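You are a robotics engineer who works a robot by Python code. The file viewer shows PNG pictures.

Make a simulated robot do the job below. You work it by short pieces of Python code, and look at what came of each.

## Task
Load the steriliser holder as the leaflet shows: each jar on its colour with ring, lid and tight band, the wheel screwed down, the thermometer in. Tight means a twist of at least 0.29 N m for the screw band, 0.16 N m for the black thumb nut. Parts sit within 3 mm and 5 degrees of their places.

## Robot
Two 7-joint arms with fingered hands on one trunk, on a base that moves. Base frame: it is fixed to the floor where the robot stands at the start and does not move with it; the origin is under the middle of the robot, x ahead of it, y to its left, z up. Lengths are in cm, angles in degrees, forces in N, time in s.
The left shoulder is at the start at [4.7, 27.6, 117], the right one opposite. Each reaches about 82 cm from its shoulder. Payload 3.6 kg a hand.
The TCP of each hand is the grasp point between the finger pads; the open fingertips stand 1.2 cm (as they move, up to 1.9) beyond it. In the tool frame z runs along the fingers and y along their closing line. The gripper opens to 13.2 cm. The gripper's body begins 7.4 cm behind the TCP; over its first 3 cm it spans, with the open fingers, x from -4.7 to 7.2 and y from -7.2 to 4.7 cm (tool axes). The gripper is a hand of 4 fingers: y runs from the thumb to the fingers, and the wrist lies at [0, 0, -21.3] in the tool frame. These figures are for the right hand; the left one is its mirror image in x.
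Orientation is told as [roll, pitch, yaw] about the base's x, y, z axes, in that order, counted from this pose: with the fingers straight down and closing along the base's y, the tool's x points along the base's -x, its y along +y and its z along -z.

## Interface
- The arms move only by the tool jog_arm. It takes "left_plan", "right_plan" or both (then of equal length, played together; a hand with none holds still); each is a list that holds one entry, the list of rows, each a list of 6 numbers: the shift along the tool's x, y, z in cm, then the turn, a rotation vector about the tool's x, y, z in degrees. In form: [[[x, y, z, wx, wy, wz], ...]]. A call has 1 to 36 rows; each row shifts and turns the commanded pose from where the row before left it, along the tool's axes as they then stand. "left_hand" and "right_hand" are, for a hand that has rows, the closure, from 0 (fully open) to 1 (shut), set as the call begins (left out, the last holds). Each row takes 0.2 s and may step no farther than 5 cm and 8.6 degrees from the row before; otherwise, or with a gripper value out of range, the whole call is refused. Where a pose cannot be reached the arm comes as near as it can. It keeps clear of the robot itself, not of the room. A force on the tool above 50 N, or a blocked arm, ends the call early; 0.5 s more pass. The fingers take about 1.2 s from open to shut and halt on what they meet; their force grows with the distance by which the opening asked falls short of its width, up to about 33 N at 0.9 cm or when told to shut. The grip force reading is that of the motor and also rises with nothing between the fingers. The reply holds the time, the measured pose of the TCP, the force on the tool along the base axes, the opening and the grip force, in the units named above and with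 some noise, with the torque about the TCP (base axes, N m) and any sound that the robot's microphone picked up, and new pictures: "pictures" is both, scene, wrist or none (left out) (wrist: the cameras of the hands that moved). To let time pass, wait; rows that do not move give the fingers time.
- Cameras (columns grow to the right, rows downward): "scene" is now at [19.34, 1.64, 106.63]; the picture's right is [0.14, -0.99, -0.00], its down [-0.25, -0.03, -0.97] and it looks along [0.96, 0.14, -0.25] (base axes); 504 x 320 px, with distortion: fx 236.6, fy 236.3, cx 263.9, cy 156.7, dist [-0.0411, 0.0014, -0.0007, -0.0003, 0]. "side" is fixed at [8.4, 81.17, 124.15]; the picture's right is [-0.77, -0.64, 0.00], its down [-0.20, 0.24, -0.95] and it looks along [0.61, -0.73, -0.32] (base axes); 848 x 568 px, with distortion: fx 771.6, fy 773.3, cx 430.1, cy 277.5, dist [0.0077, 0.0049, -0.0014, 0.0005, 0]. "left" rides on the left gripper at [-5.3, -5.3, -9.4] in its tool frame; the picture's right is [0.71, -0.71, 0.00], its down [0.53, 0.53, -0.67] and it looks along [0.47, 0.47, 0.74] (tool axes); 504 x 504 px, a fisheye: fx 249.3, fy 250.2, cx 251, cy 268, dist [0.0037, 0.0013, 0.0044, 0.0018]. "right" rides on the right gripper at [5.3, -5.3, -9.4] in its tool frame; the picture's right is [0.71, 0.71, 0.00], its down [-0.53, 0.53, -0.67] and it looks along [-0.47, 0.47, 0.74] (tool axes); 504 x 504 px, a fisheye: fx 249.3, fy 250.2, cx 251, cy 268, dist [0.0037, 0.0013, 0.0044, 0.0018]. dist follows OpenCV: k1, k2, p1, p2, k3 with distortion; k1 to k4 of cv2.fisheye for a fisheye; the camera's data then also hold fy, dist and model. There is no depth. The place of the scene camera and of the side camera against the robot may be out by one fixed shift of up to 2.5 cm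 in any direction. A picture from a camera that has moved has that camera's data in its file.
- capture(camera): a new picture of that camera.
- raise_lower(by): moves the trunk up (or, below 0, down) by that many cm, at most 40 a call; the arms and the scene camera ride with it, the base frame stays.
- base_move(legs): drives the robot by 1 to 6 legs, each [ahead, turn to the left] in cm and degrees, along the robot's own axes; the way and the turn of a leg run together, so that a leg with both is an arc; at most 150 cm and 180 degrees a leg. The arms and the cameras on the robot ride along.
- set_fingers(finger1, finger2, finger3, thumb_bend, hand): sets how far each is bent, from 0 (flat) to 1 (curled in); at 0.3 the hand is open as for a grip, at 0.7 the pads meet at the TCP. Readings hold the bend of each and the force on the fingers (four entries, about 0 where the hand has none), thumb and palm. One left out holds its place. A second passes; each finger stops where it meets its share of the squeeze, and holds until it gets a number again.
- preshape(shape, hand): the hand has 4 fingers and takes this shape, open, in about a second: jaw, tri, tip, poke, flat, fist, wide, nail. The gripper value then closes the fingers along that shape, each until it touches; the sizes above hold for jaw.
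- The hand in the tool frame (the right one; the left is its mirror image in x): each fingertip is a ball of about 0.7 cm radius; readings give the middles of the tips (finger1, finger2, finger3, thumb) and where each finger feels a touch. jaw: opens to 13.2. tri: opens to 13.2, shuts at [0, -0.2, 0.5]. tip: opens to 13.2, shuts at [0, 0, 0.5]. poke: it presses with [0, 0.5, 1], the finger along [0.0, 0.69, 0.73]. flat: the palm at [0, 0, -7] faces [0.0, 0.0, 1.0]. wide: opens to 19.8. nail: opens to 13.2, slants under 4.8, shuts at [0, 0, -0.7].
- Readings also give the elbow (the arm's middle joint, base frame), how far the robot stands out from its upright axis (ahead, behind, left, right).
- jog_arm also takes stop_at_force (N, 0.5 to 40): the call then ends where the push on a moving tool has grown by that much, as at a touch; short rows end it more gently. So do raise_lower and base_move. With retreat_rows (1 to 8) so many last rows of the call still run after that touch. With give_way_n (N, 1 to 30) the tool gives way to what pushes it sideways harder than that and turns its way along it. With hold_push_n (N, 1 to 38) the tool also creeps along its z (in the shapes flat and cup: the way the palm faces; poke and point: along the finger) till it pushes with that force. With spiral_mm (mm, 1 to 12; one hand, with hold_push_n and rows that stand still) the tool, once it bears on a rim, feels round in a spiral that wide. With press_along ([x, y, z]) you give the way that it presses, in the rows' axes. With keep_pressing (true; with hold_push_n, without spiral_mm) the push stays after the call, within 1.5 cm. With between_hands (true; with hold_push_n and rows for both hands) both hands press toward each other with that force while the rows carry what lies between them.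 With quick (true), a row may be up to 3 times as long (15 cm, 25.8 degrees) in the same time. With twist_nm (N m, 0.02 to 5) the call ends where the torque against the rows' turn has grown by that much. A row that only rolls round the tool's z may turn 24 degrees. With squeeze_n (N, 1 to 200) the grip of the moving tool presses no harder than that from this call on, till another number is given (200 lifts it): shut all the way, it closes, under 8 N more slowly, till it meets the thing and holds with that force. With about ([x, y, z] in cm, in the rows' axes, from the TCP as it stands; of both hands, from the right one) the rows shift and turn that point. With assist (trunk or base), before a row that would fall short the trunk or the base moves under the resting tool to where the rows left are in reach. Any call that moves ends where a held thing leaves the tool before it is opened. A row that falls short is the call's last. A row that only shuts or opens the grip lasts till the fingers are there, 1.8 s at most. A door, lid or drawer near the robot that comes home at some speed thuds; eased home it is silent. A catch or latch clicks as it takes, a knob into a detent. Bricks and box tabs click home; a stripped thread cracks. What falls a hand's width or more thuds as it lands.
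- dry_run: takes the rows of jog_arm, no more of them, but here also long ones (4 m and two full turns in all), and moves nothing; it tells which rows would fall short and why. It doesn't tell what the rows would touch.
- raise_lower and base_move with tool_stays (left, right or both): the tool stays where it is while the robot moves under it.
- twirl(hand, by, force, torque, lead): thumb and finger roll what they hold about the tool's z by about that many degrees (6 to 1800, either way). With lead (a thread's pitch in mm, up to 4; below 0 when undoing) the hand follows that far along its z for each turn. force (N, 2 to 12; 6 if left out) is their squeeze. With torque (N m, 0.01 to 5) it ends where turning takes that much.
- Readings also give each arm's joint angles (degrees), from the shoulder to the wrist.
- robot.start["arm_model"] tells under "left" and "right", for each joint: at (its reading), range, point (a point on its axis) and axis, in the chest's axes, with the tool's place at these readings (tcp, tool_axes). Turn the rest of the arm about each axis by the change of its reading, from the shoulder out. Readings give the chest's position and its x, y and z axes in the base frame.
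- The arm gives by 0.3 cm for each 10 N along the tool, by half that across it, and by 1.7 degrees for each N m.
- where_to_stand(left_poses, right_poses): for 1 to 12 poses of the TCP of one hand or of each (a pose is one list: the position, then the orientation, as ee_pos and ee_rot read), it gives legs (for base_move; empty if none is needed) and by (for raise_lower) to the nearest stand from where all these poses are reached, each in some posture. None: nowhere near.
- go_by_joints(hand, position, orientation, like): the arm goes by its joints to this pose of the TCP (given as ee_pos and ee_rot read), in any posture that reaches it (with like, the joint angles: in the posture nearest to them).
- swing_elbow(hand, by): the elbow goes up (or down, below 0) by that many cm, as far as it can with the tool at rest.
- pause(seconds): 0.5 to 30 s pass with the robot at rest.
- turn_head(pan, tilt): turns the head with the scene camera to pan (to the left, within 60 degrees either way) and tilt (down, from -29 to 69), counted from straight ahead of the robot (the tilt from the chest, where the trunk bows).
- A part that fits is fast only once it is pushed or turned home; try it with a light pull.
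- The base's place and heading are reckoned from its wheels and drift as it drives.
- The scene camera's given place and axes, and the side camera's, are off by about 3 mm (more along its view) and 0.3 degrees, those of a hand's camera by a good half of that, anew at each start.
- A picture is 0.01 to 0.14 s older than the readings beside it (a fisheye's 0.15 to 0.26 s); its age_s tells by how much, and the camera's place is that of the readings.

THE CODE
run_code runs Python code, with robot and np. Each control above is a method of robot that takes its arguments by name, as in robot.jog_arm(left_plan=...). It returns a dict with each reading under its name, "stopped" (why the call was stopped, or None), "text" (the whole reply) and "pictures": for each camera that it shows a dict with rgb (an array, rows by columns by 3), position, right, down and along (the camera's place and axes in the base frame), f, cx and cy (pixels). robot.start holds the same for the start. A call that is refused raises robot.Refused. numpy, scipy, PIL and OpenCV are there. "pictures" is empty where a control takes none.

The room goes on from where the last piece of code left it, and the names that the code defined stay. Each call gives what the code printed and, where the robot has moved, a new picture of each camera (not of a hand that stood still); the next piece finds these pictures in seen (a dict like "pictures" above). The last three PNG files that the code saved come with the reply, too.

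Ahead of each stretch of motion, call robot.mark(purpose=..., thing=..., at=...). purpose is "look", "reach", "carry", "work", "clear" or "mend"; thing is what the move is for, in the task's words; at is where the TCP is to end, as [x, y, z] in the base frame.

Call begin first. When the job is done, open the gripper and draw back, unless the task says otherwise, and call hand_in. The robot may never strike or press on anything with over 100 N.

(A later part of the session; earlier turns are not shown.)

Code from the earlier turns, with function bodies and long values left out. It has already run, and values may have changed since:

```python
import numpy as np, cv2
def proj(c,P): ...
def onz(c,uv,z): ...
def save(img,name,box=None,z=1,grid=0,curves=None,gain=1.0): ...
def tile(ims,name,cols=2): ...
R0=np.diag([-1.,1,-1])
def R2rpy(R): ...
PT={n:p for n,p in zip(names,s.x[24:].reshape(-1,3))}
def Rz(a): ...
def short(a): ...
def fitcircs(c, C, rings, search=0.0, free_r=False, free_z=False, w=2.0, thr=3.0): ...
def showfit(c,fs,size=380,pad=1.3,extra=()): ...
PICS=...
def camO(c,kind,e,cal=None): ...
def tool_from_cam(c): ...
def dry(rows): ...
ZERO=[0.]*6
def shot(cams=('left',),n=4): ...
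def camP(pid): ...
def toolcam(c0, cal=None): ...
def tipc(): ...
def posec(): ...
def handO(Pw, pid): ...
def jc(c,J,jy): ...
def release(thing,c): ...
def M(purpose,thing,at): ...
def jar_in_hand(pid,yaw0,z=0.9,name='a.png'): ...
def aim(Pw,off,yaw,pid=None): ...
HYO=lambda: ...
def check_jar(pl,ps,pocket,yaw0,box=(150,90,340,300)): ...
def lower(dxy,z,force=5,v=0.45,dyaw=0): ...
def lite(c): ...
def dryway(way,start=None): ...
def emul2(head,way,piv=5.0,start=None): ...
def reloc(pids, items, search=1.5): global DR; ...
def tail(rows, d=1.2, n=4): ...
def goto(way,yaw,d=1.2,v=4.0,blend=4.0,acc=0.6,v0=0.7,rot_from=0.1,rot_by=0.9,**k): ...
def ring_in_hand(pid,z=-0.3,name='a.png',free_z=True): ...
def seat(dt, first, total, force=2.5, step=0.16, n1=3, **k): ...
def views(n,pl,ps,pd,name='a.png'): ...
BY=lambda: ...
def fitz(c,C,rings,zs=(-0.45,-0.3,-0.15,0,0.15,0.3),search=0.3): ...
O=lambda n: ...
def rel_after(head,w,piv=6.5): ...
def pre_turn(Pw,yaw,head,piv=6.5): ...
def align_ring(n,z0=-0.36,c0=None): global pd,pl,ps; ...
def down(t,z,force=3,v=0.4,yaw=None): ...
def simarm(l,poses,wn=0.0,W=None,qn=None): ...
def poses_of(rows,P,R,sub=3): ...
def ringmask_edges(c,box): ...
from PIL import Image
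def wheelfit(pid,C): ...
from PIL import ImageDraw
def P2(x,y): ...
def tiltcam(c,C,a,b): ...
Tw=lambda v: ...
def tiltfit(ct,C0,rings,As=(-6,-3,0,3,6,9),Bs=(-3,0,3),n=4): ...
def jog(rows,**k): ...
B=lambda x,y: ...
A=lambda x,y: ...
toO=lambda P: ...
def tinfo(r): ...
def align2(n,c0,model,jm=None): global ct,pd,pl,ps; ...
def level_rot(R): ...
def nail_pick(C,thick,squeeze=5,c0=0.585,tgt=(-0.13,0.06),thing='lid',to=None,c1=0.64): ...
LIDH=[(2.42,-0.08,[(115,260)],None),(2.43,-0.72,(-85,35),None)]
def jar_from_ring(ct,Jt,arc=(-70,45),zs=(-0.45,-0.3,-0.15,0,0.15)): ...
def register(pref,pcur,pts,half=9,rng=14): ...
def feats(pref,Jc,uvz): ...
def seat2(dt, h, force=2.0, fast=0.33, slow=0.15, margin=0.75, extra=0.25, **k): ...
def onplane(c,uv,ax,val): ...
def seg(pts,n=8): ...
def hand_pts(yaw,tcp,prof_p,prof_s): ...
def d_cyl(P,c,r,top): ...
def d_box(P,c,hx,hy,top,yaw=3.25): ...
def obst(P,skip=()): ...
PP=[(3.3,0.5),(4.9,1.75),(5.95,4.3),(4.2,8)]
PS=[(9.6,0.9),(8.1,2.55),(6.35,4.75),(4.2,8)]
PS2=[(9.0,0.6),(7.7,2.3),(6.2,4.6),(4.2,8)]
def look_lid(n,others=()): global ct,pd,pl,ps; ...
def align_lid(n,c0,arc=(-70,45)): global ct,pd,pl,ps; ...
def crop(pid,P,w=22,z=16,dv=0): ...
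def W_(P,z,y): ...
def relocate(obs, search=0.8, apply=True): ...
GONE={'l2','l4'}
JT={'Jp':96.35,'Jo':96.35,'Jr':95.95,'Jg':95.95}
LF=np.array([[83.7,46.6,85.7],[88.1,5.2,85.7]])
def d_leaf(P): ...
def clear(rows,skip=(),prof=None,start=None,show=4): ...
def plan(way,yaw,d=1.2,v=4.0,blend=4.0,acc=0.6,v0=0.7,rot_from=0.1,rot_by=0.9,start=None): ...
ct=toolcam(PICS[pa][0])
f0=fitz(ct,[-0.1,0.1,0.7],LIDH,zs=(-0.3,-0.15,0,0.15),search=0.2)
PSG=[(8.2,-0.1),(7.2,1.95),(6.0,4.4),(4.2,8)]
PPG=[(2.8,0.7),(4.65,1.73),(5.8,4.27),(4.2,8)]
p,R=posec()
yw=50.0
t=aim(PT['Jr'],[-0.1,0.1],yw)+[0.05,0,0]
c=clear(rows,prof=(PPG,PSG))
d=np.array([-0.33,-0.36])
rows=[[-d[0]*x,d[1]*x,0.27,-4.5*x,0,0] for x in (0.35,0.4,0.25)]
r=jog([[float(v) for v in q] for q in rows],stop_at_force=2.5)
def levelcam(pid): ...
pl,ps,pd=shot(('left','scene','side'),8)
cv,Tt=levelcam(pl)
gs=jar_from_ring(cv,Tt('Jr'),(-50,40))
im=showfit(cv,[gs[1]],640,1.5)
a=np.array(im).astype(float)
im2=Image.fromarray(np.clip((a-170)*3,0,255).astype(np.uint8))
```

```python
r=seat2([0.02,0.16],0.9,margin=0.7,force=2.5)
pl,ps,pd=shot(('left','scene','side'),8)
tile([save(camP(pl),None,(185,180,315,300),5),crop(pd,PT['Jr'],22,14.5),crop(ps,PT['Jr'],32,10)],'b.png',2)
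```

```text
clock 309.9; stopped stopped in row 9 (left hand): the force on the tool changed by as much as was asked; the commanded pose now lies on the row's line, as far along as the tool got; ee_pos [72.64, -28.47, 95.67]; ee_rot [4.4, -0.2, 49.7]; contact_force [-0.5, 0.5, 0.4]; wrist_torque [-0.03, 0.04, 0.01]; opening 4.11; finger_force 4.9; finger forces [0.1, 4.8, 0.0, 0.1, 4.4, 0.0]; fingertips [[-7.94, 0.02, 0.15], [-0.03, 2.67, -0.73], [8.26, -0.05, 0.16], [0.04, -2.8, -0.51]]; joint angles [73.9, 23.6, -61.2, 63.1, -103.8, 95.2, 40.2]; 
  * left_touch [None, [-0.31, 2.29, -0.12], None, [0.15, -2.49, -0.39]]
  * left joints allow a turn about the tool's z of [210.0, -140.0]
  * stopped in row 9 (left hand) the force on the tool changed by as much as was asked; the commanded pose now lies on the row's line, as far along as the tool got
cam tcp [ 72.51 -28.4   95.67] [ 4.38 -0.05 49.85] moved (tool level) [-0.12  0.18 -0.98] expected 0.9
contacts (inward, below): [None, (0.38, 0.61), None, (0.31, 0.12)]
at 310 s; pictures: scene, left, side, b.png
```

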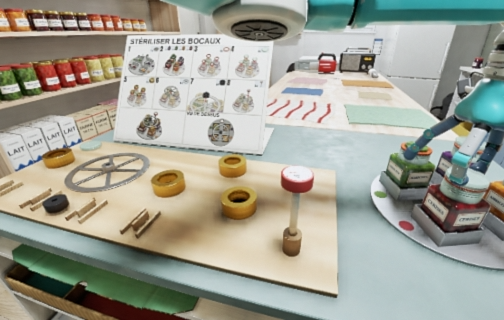

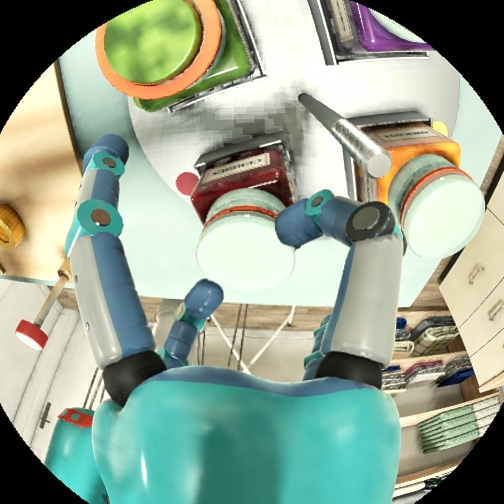

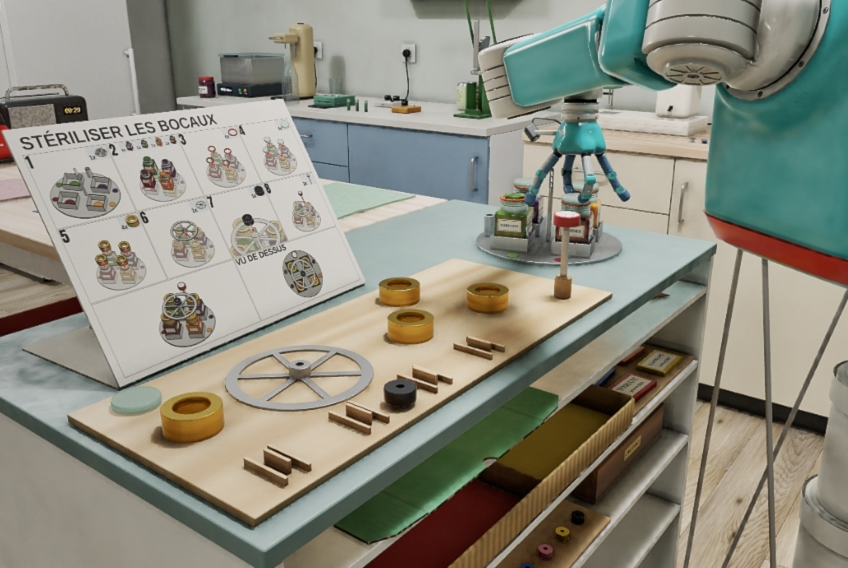

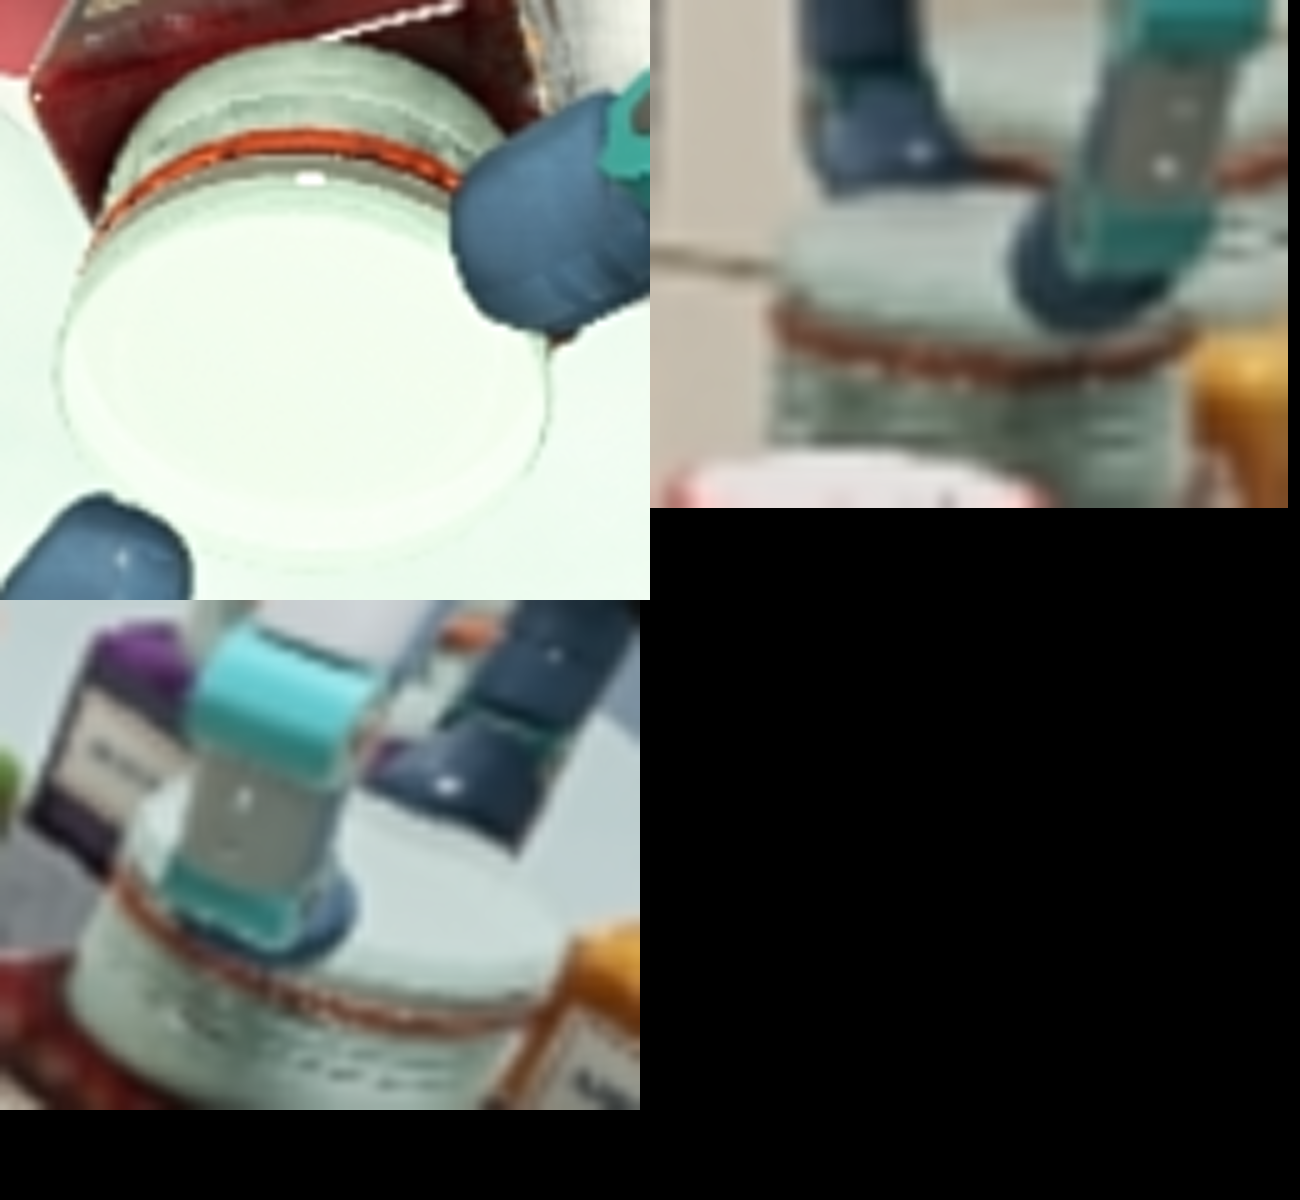

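```python
r=release('lid',0.585); JT['Jr']=96.35
pl,ps,pd=shot(('left','scene','side'),8)
tile([save(camP(pl),None,(185,180,315,300),5),crop(pd,PT['Jr'],22,14.5)],'b.png',2)
res_=[]
for y in range(-100,230,4):
    T_=np.r_[PT['l1'][:2],86.87]; P=np.vstack([hand_pts(y,T_,PP,PS),hand_pts(y,T_,PP,PS2)]); o=obst(P,('l1',)); o['leaf']=d_leaf(P).min()-0.88
    a=np.radians(y-45); o['leafcam']=d_leaf(np.array([T_+[7.5*np.cos(a),7.5*np.sin(a),9.4],T_+[8.5*np.cos(a),8.5*np.sin(a),12]])).min()-2.2
    k=min(o,key=o.get); res_.append((y,round(float(o[k]),2),k))
print([x for x in res_ if x[1]>0.2])
# check the leaflet's edge in the fixed camera
cd=camP(pd); im=save(cd,None,(0,80,400,440),3); dr=ImageDraw.Draw(im)
a,b=LF; u=(b-a)/np.linalg.norm(b-a); nx=np.array([-u[1],u[0],0]); v=nx*np.sin(np.radians(23))+np.array([0,0,1])*np.cos(np.radians(23))
q=[tuple((proj(cd,P)+0.5-[0,80])*3) for P in [a,b,b+29*v,a+29*v,a]]; dr.line(q,fill='red'); im.save('c.png')
```

```text
opened 311.4 5.43 [0.0, 0.0, 0.1, 0.0, 0.1, 0.0] [0.6, -0.4, 0.0] [[-9.47, 0.04, -0.77], [-0.01, 3.37, -0.27], [9.46, -0.01, -0.78], [0.05, -3.4, -0.26]]
[(-64, 0.29, 'bA'), (-60, 0.57, 'bA'), (-56, 0.87, 'bA'), (-52, 0.53, 'leaf'), (36, 0.49, 'bA'), (116, 0.29, 'bA'), (120, 0.57, 'bA'), (124, 0.87, 'bA'), (128, 0.53, 'leaf'), (216, 0.49, 'bA')]
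at 311 s; pictures: scene, left, side, b.png, c.png
```

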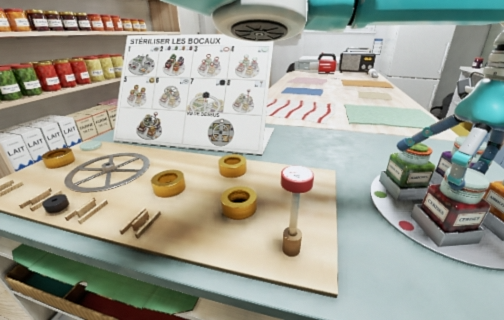

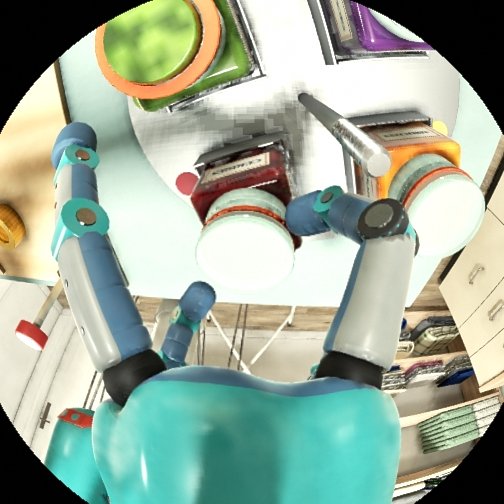

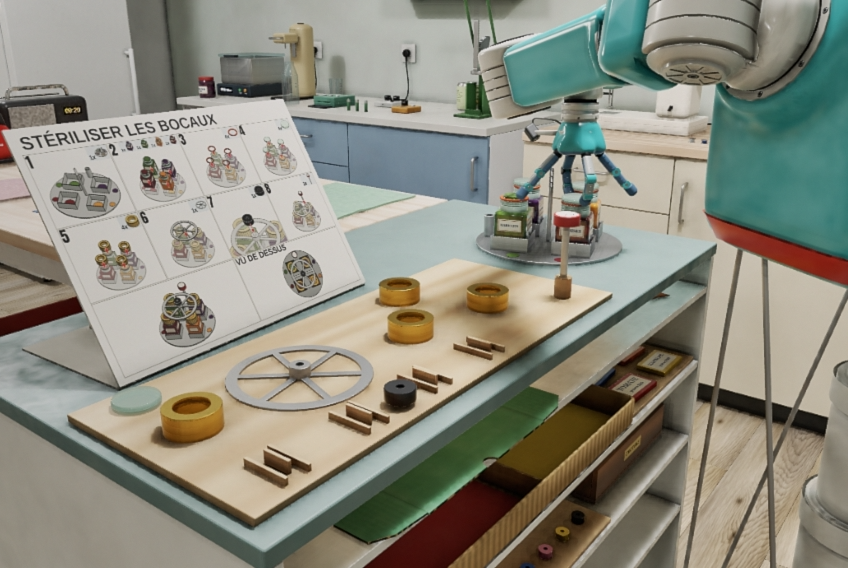

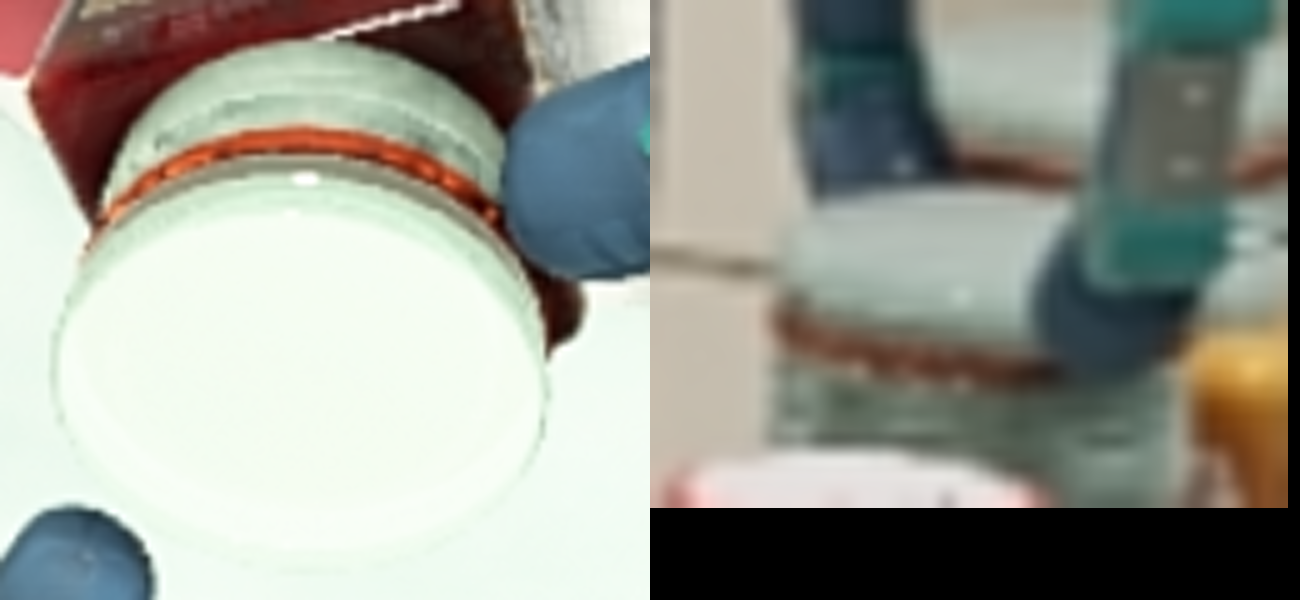

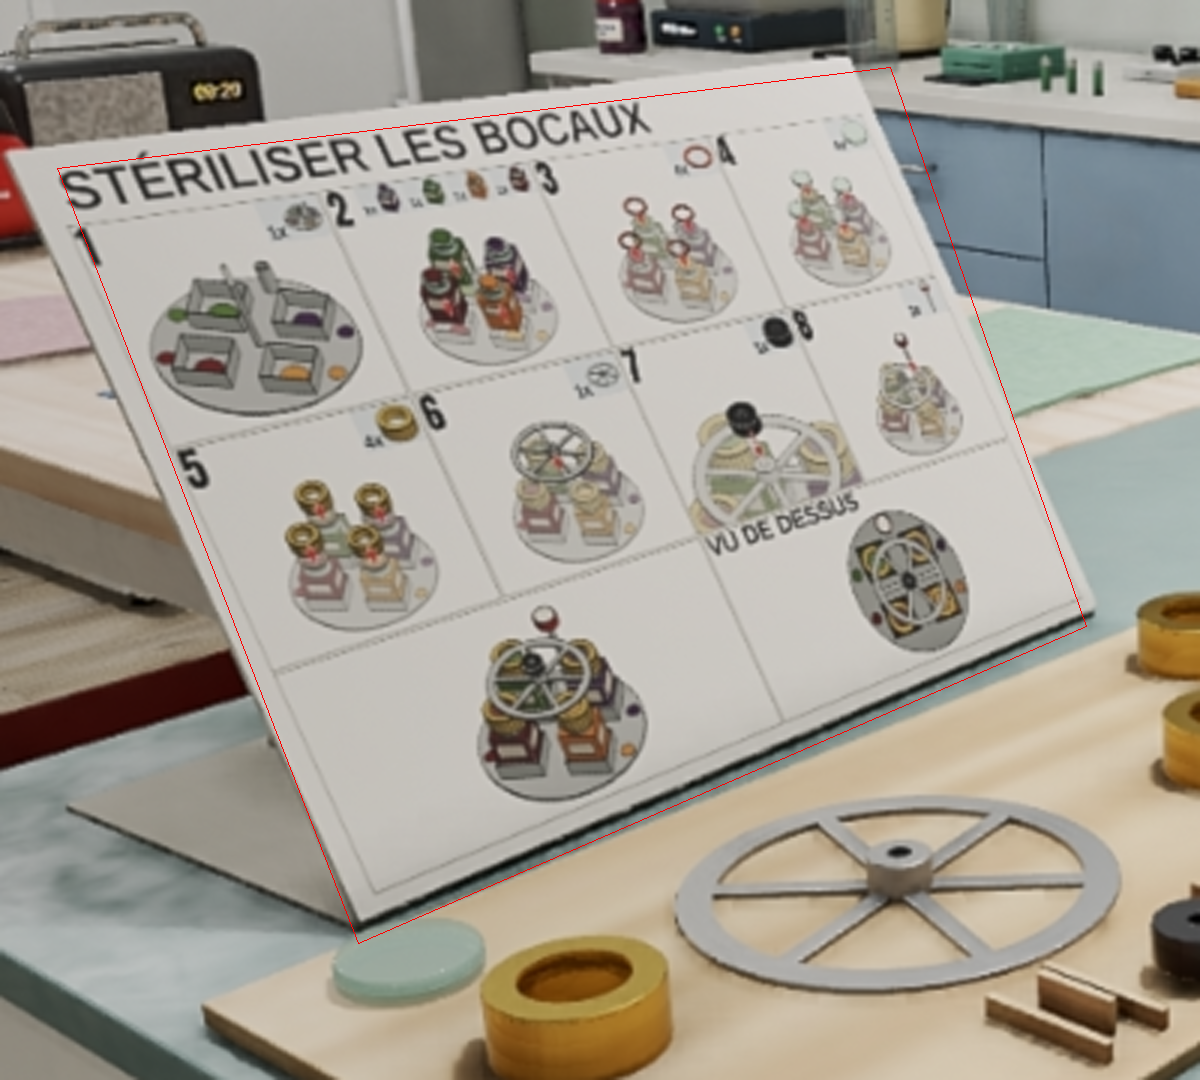

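```python
yw=-55.0; t=aim(PT['l1'],[-0.13,0.06],yw); p,R=posec()
rows=plan([[p[0],p[1],102.3],[73.5,-15,102.3],[74.5,30,97.5],[t[0],t[1],94],[t[0],t[1],90.4]],yw,d=0.9,v=4.7,blend=3,acc=0.8,v0=0.7,rot_from=0.12,rot_by=0.8); c=clear(rows,skip=('Jr',)); print(len(rows),dry(rows),c)
tg=aim(PT['Jg'],[-0.12,0.1],-40)
print(dryway([[p[0],p[1],102.3,50],[73.5,-15,102.3,40],[74.5,30,97.5,-45],[t[0],t[1],94,yw],[t[0],t[1],86.6,yw],[t[0],t[1],92,yw],[75,30,96,yw],[78,-10,102,-42],[tg[0],tg[1],102,-40],[tg[0],tg[1],95,-40]]))
if c[0][1][0]>0.6 and dry(rows) is None:
    M('reach','lid',[t[0],t[1],86.9]); r=jog(rows); f,g,hs=look_lid('l1',['bA'])
```

```text
28 None [('Jg', (1.43, 0)), ('rod', (1.58, 0)), ('bA', (2.41, 27)), ('l1', (2.46, 27))]
None
clock 317.3; stopped None; ee_pos [76.92, 48.63, 90.14]; ee_rot [-0.3, 0.0, -55.0]; contact_force [-0.3, 0.4, 0.5]; wrist_torque [0.0, -0.03, 0.01]; opening 5.46; finger_force 0.1; finger forces [0.1, 0.0, 0.0, 0.0, 0.1, 0.0]; fingertips [[-9.61, 0.03, -0.84], [-0.01, 3.37, -0.27], [9.46, -0.01, -0.78], [0.05, -3.4, -0.26]]; joint angles [19.7, 101.8, -75.1, 58.7, -41.8, 54.2, -167.6]; 
  * left joints allow a turn about the tool's z of [0.0, -340.0]
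model [-0.27 -0.08 -2.55] fit [ 0.24  0.35 -2.55] [2.41 2.51] 0.94 free z [ 0.34  0.23 -2.42] 0.86
bA [-4.2  -7.76 -0.83] [-3.67 -7.41 -0.83] 0.66
at 317 s; pictures: scene, left, side, b.png
```

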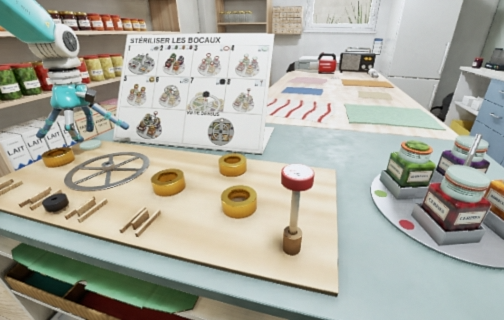

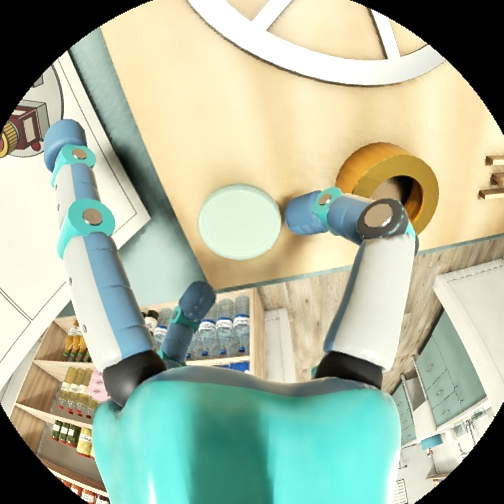

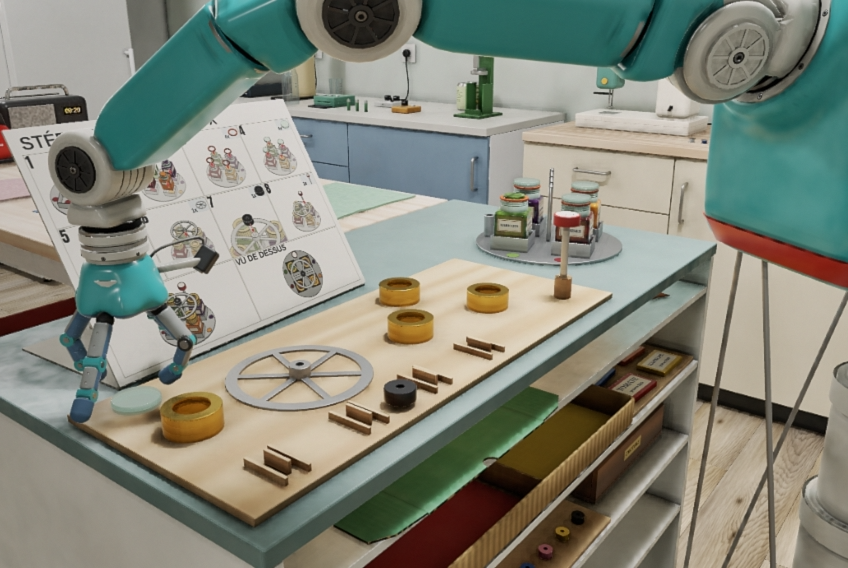

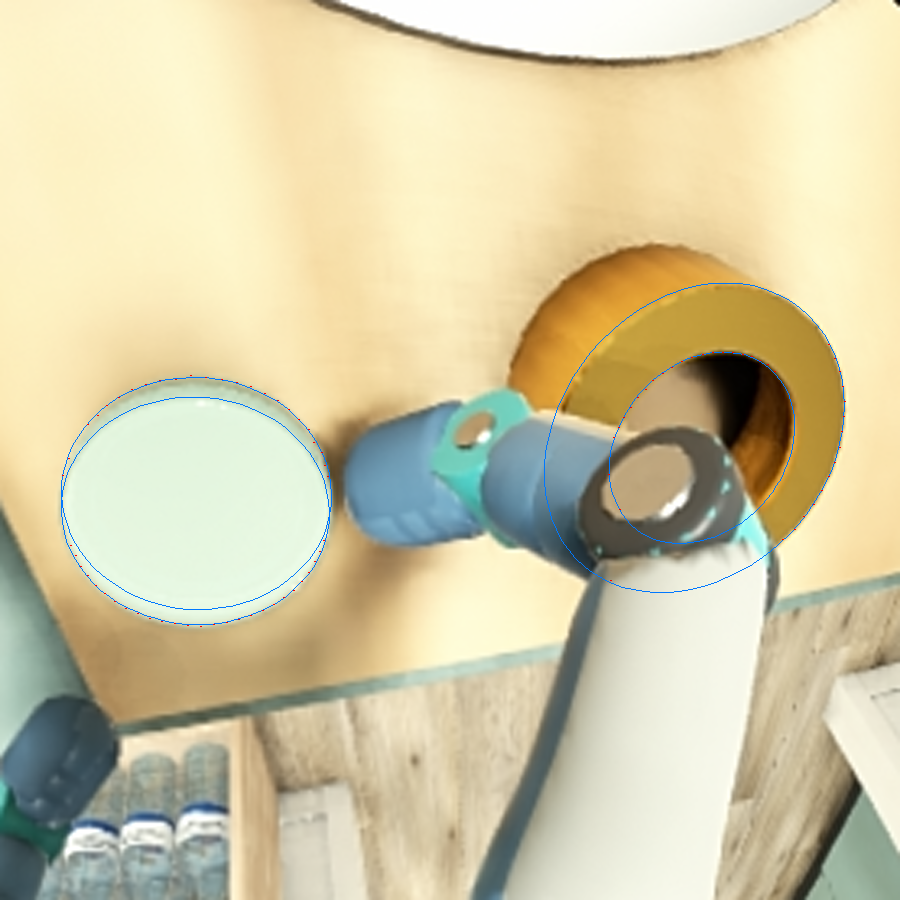

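```python
e1,e2=onz(ct,(150,218),-3.9),onz(ct,(67,52),-3.9); u=(e2-e1)/np.linalg.norm(e2-e1); tip=np.array([10.0,0.25,-3.9]); dist=np.linalg.norm(np.cross(tip-e1,u)); print(e1,e2,'tip to edge',dist)
def nail_pick(C,thick,squeeze=5,tgt=(-0.13,0.06),c1=0.62,push=6,dyaw=0):
    p,R=posec(); h=-C[2]+thick-0.38; dx,dy=C[0]-tgt[0],C[1]-tgt[1]; w=level_rot(R)
    n=max(int(np.ceil((h-0.45)/0.48)),2); k=min(3,n)
    rows=[[-dx/k*(i<k),dy/k*(i<k),(h-0.45)/n,w[0]/k*(i<k),w[1]/k*(i<k),0] for i in range(n)]+[[0,0,0.2,0,0,0]]+[[0,0,0.14,0,0,0]]*5
    rows=[[float(x) for x in q] for q in rows]
    r=jog(rows,stop_at_force=1.3,show=False,squeeze_n=200); z=posec()[0][2]; print('touch at',z,'after',p[2]-z,'expected',h,r['left_opening']); tinfo(r)
    if not r['stopped'] or abs(p[2]-z-h)>0.4: print('CHECK'); return r
    r=jog([ZERO]*4,left_hand=c1,hold_push_n=push,show=False); print(posec()[0],r['left_opening']); tinfo(r)
    r=jog([ZERO]*3,left_hand=1.0,squeeze_n=squeeze,hold_push_n=push,show=False); print(posec()[0],r['left_opening'],r['left_finger forces']); tinfo(r)
    return r
if dist>1.1:
    r=nail_pick([0.27,0.31,-2.5],0.78)
    if 3.6<r['left_opening']<4.8:
        M('carry','lid',[*O('Jg')[:2],95.3])
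        r=jog([[0,0,-0.4,0,0,0],[0,0,-0.8,0,0,0],[0,0,-0.6,0,0,0]]); print(posec()[0]); tinfo(r)
    pa,pd=shot(('left','side'),8); ct=toolcam(PICS[pa][0]); f0=fitz(ct,[-0.1,0.1,0.7],LIDH,zs=(-0.3,-0.15,0,0.15),search=0.2); print(f0['C'],f0['inl'])
    tile([showfit(ct,f0,700,1.5),crop(pd,PT['l1']+[0,0,1.5],40,8.7)],'b.png',2)
```

```text
[ 4.45  4.48 -3.9 ] [14.97 -1.14 -3.9 ] tip to edge 1.1125561254347964
touch at 87.14485786941678 after 3.0041318549018285 expected 2.9000000000000004 5.48
contacts (inward, below): [None, None, None, (0.26, 0.84)]
[77.43 48.36 86.86] 4.72
contacts (inward, below): [None, (0.5, 0.44), None, (0.28, 0.38)]
[77.28 48.48 86.69] 4.67 [0.0, 3.7, 0.0, 0.0, 7.5, 0.0]
contacts (inward, below): [None, (0.36, 0.27), None, (0.3, 0.34)]
clock 323.4; stopped None; ee_pos [77.54, 48.28, 88.26]; ee_rot [0.2, -0.2, -55.0]; contact_force [-0.2, 0.2, 0.0]; wrist_torque [0.02, 0.0, -0.03]; opening 4.23; finger_force 5.5; finger forces [0.0, 4.6, 0.0, 0.1, 4.5, 0.0]; fingertips [[-7.99, 0.02, 0.18], [0.02, 2.8, -0.7], [7.94, -0.07, 0.23], [-0.02, -2.84, -0.7]]; joint angles [19.4, 98.9, -74.6, 56.6, -42.9, 53.1, -167.2]; 
  * left_touch [None, [-0.08, 2.45, -0.7], None, [0.06, -2.38, -0.64]]
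  * left joints allow a turn about the tool's z of [0.0, -350.0]
[77.41 48.33 88.27]
contacts (inward, below): [None, (0.35, 0.0), None, (0.46, 0.06)]
[-0.14 -0.    0.98] 0.797752808988764
at 323 s; pictures: scene, left, side, b.png
```

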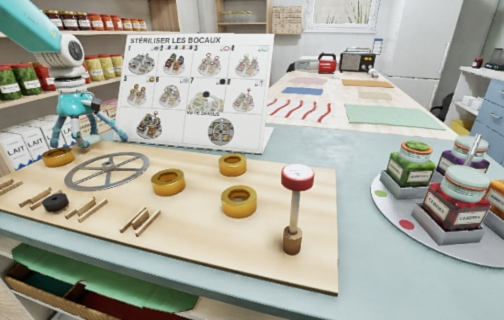

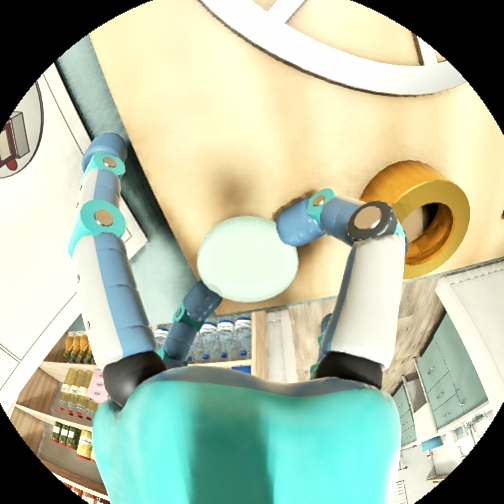

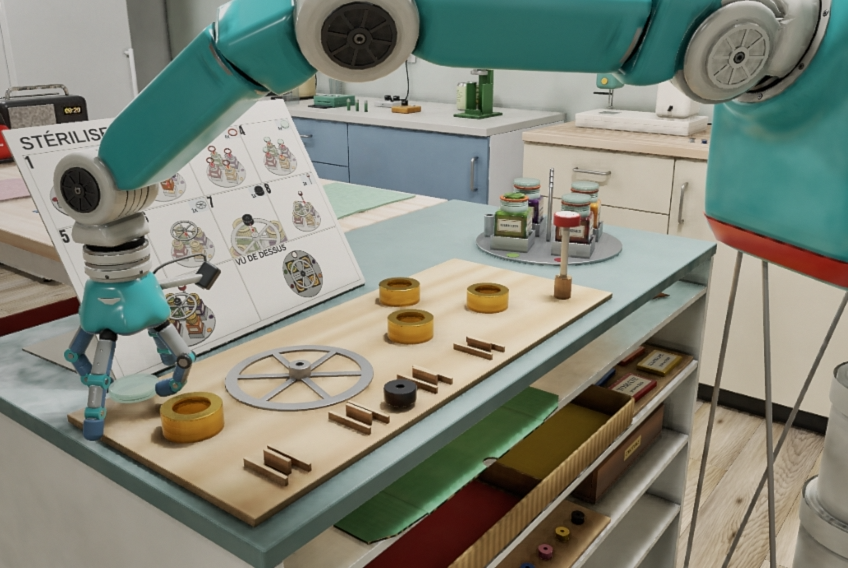

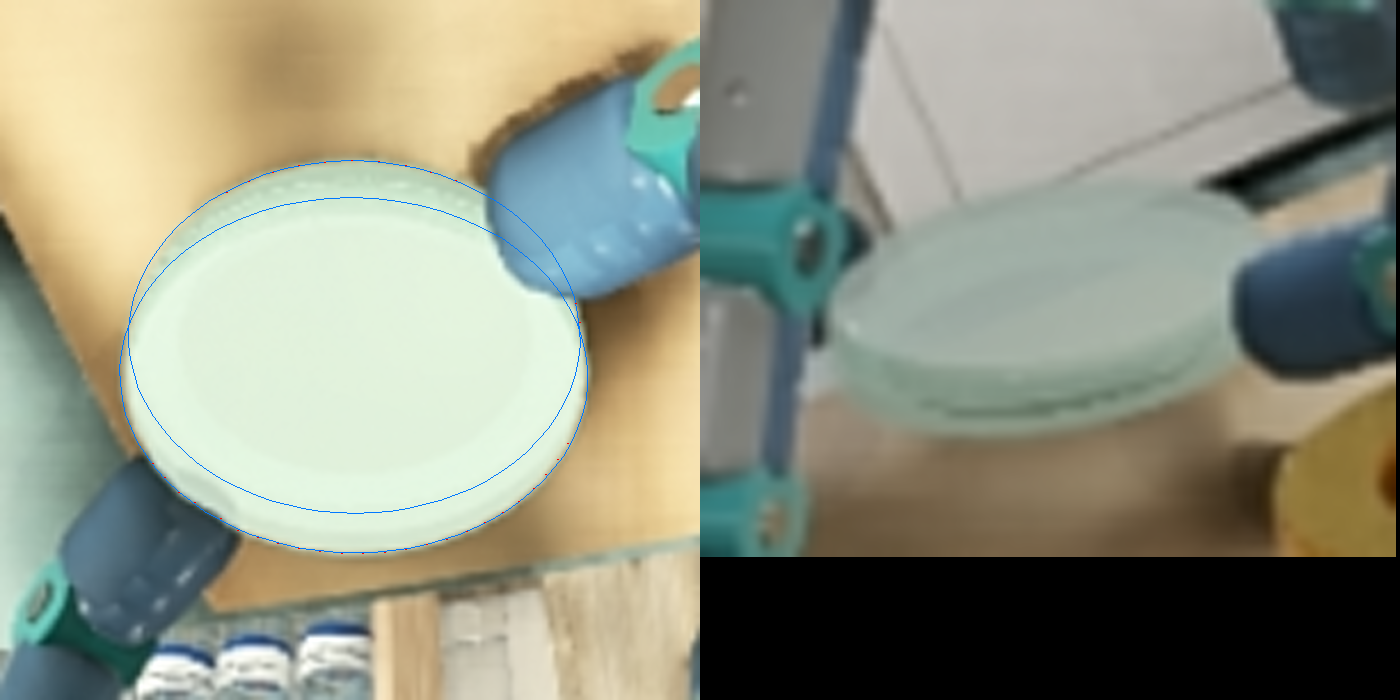

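```python
GONE.add('l1'); p,R=posec(); yw=50.0; t=aim(PT['Jg'],[-0.13,0.03],yw)
rows=plan([[p[0],p[1],92],[73.5,36,95.5],[76,0,101],[t[0]-0.7,t[1]+5,102.3],[t[0],t[1],101.5],[t[0],t[1],96.9]],yw,d=1.0,v=3.6,blend=3,acc=0.42,v0=0.4,rot_from=0.15,rot_by=0.8); c=clear(rows,prof=(PPG,PSG)); print(len(rows),dry(rows),c)
if c[0][1][0]>0.5:
    r=jog(rows); tinfo(r); f,gs=align_lid('Jg',f0['C'])
```

```text
34 None [('Jg', (0.8, 33)), ('rod', (1.05, 33)), ('leaf', (1.31, 0)), ('Jr', (1.51, 33))]
clock 330.5; stopped None; ee_pos [82.28, -23.97, 97.14]; ee_rot [-0.2, -0.1, 49.9]; contact_force [0.5, -0.1, 0.3]; wrist_torque [-0.01, 0.02, 0.01]; opening 4.22; finger_force 5.1; finger forces [0.0, 4.0, 0.0, 0.0, 4.2, 0.0]; fingertips [[-7.84, 0.02, 0.2], [0.02, 2.8, -0.7], [7.94, -0.07, 0.23], [-0.02, -2.84, -0.7]]; joint angles [74.9, 29.9, -59.3, 53.7, -104.8, 91.6, 25.3]; 
  * left_touch [None, [-0.1, 2.36, -0.62], None, [0.1, -2.44, -0.62]]
  * left joints allow a turn about the tool's z of [190.0, -150.0]
contacts (inward, below): [None, (0.44, 0.08), None, (0.4, 0.08)]
lid [-0.16  0.06  0.82] 0.75
model [-0.26 -0.01 -1.31]
   [-0.5  -0.26 -1.76] 0.87 0.23
   [-0.45 -0.31 -1.61] 0.82 0.21
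   [-0.41 -0.35 -1.46] 0.87 0.27
   [-0.36 -0.4  -1.31] 0.87 0.27
   [-0.31 -0.44 -1.16] 0.87 0.28
at 331 s; pictures: scene, left, side, b.png
```

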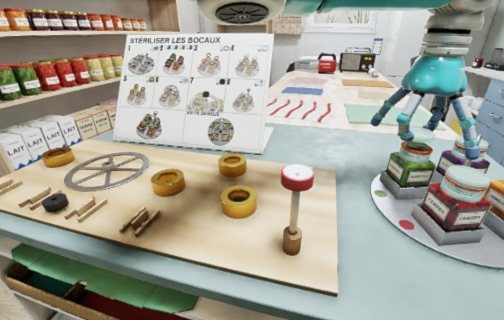

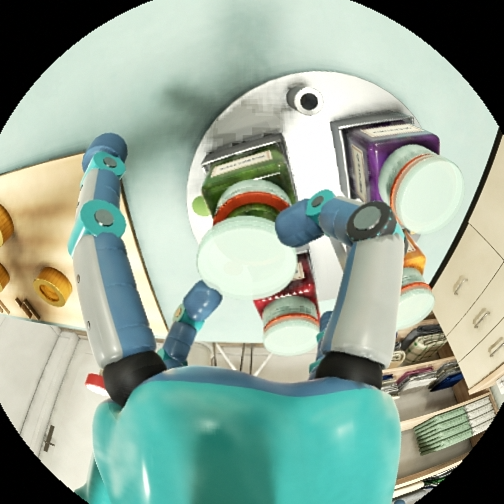

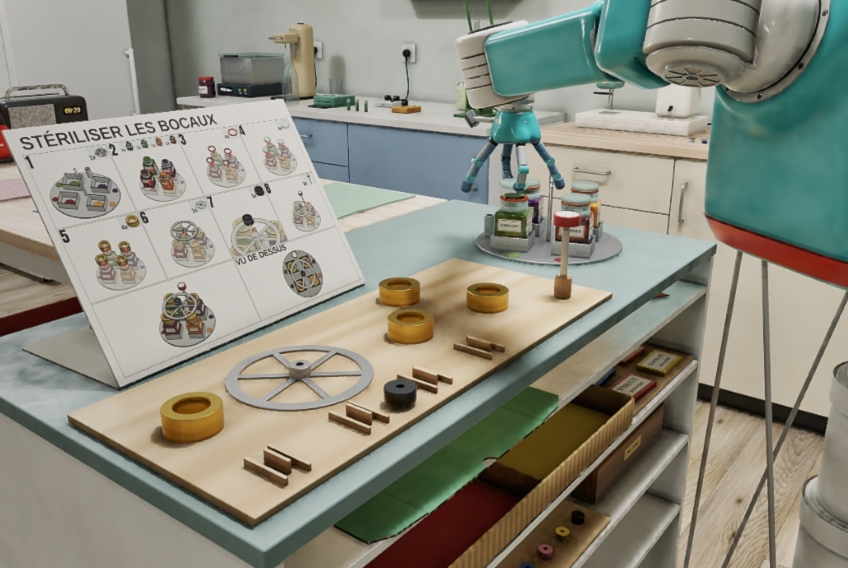

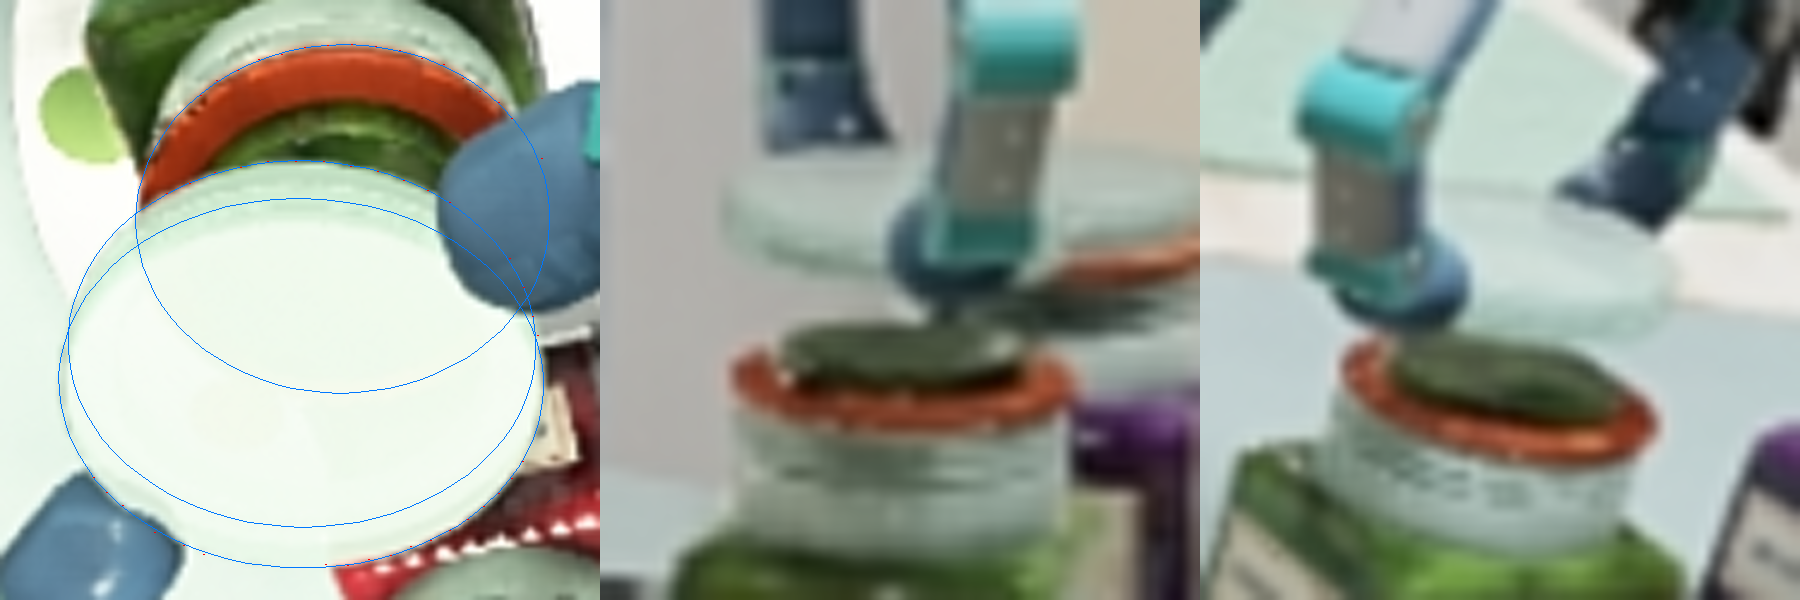

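```python
r=seat2([-0.28,-0.33],2.09)
pl,ps,pd=shot(('left','scene','side'),8)
tile([save(camP(pl),None,(185,180,315,310),4.6),crop(pd,PT['Jg'],22,14.5),crop(ps,PT['Jg'],30,10)],'b.png',3)
```

```text
clock 333.4; stopped stopped in row 12 (left hand): the force on the tool changed by as much as was asked; the commanded pose now lies on the row's line, as far along as the tool got; ee_pos [82.29, -24.29, 95.36]; ee_rot [-0.1, -0.1, 49.9]; contact_force [-0.5, -0.1, 0.9]; wrist_torque [0.01, 0.02, -0.03]; opening 4.24; finger_force 5.1; finger forces [0.0, 5.2, 0.0, 0.0, 6.1, 0.0]; fingertips [[-7.84, 0.02, 0.2], [0.02, 2.8, -0.7], [7.94, -0.07, 0.23], [-0.02, -2.84, -0.7]]; joint angles [74.3, 27.7, -60.1, 50.2, -105.5, 89.4, 23.9]; 
  * left_touch [None, [-0.12, 2.4, -0.68], None, [0.13, -2.31, -0.62]]
  * left joints allow a turn about the tool's z of [190.0, -150.0]
  * stopped in row 12 (left hand) the force on the tool changed by as much as was asked; the commanded pose now lies on the row's line, as far along as the tool got
cam tcp [ 82.32 -24.16  95.28] [-0.08 -0.11 49.86] moved (tool level) [-0.32 -0.2  -1.96] expected 2.09
contacts (inward, below): [None, (0.4, 0.02), None, (0.53, 0.08)]
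at 333 s; pictures: scene, left, side, b.png
```

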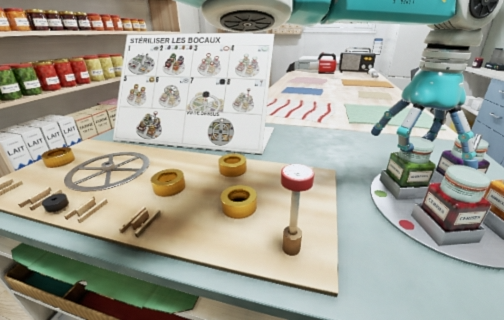

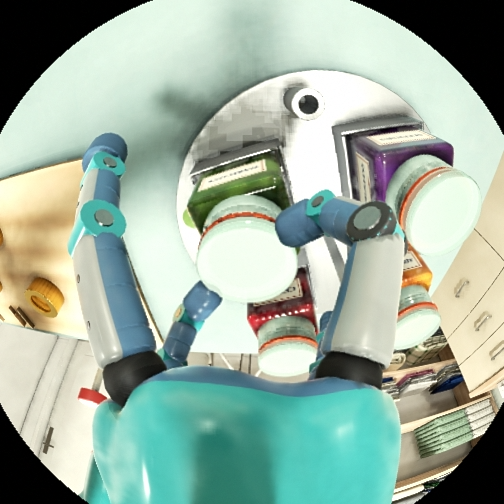

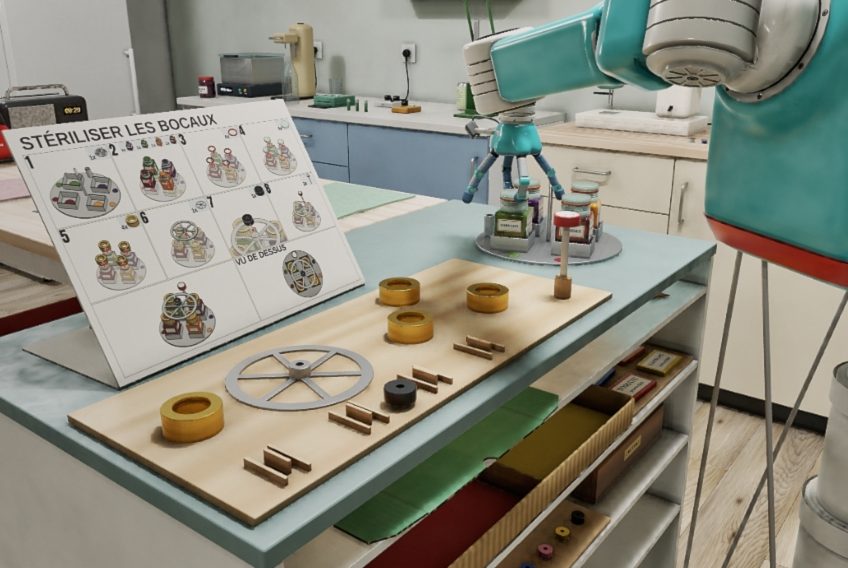

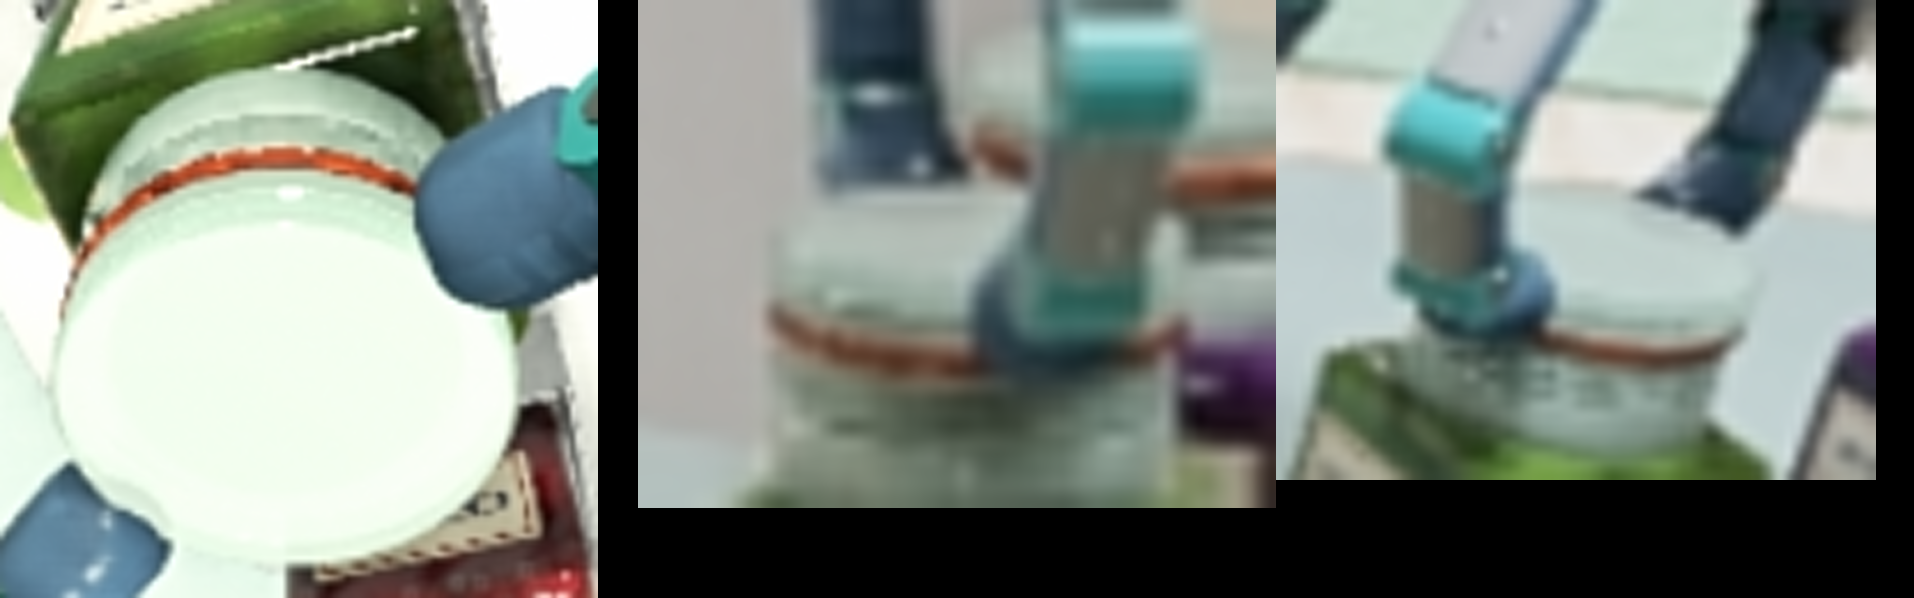

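```python
r=release('lid',0.585); JT['Jg']=96.35
pl,ps,pd=shot(('left','scene','side'),8); ct=toolcam(PICS[pl][0]); p,R=tool_from_cam(PICS[pl][0])
f=fitcircs(ct,[-0.15,0.04,0.9],LIDH,search=0.2,free_z=True); print('lid',f['C'],f['inl'])
JO={'Jg':p+R@R0.T@f['C']}; print(JO['Jg'],O('Jg'))
tile([save(camP(pl),None,(185,180,315,310),4.6),crop(pd,PT['Jg'],22,14.5),crop(ps,PT['Jg'],30,10)],'c.png',3)
yw=125.0; t=aim(PT['bD'],[-0.12,0.11],yw)
rows=plan([[p[0],p[1],102.4],[80,-14,102.4],[t[0]+2,t[1]-2,97.5],[t[0],t[1],95],[t[0],t[1],92.6]],yw,d=0.8,v=3.8,blend=2.5,acc=0.6,v0=0.6,rot_from=0.18,rot_by=0.9); c=clear(rows,skip=('Jg',)); print(len(rows),dry(rows),c)
J=JO['Jg']
for y0 in [170,180,190]:
    print(y0,short(dryway([[p[0],p[1],102.4,50],[80,-14,102.4,70],[t[0],t[1],95,yw],[t[0],t[1],88.8,yw],[t[0],t[1],95,yw],[J[0]-2,J[1]+8,103,y0],[J[0],J[1],103,y0],[J[0],J[1],96,y0],[J[0],J[1],96,y0-110],[J[0],J[1],96,y0-220],[J[0],J[1],95.7,y0-310]])))
```

```text
opened 334.7 5.4 [0.0, 0.0, 0.1, 0.0, 0.0, 0.1] [0.9, 0.3, 0.0] [[-9.5, -0.02, -0.72], [0.02, 3.38, -0.34], [9.44, -0.06, -0.69], [-0.06, -3.4, -0.44]]
lid [-0.32  0.26  0.83] 0.797752808988764
[ 81.95 -24.26  96.09] [ 82.21 -23.99  95.93]
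20 None [('rod', (0.86, 0)), ('Jr', (1.52, 0)), ('bD', (2.85, 19)), ('Jo', (2.87, 0))]
170 ok
180 ok
190 ok
at 335 s; pictures: scene, left, side, c.png
```

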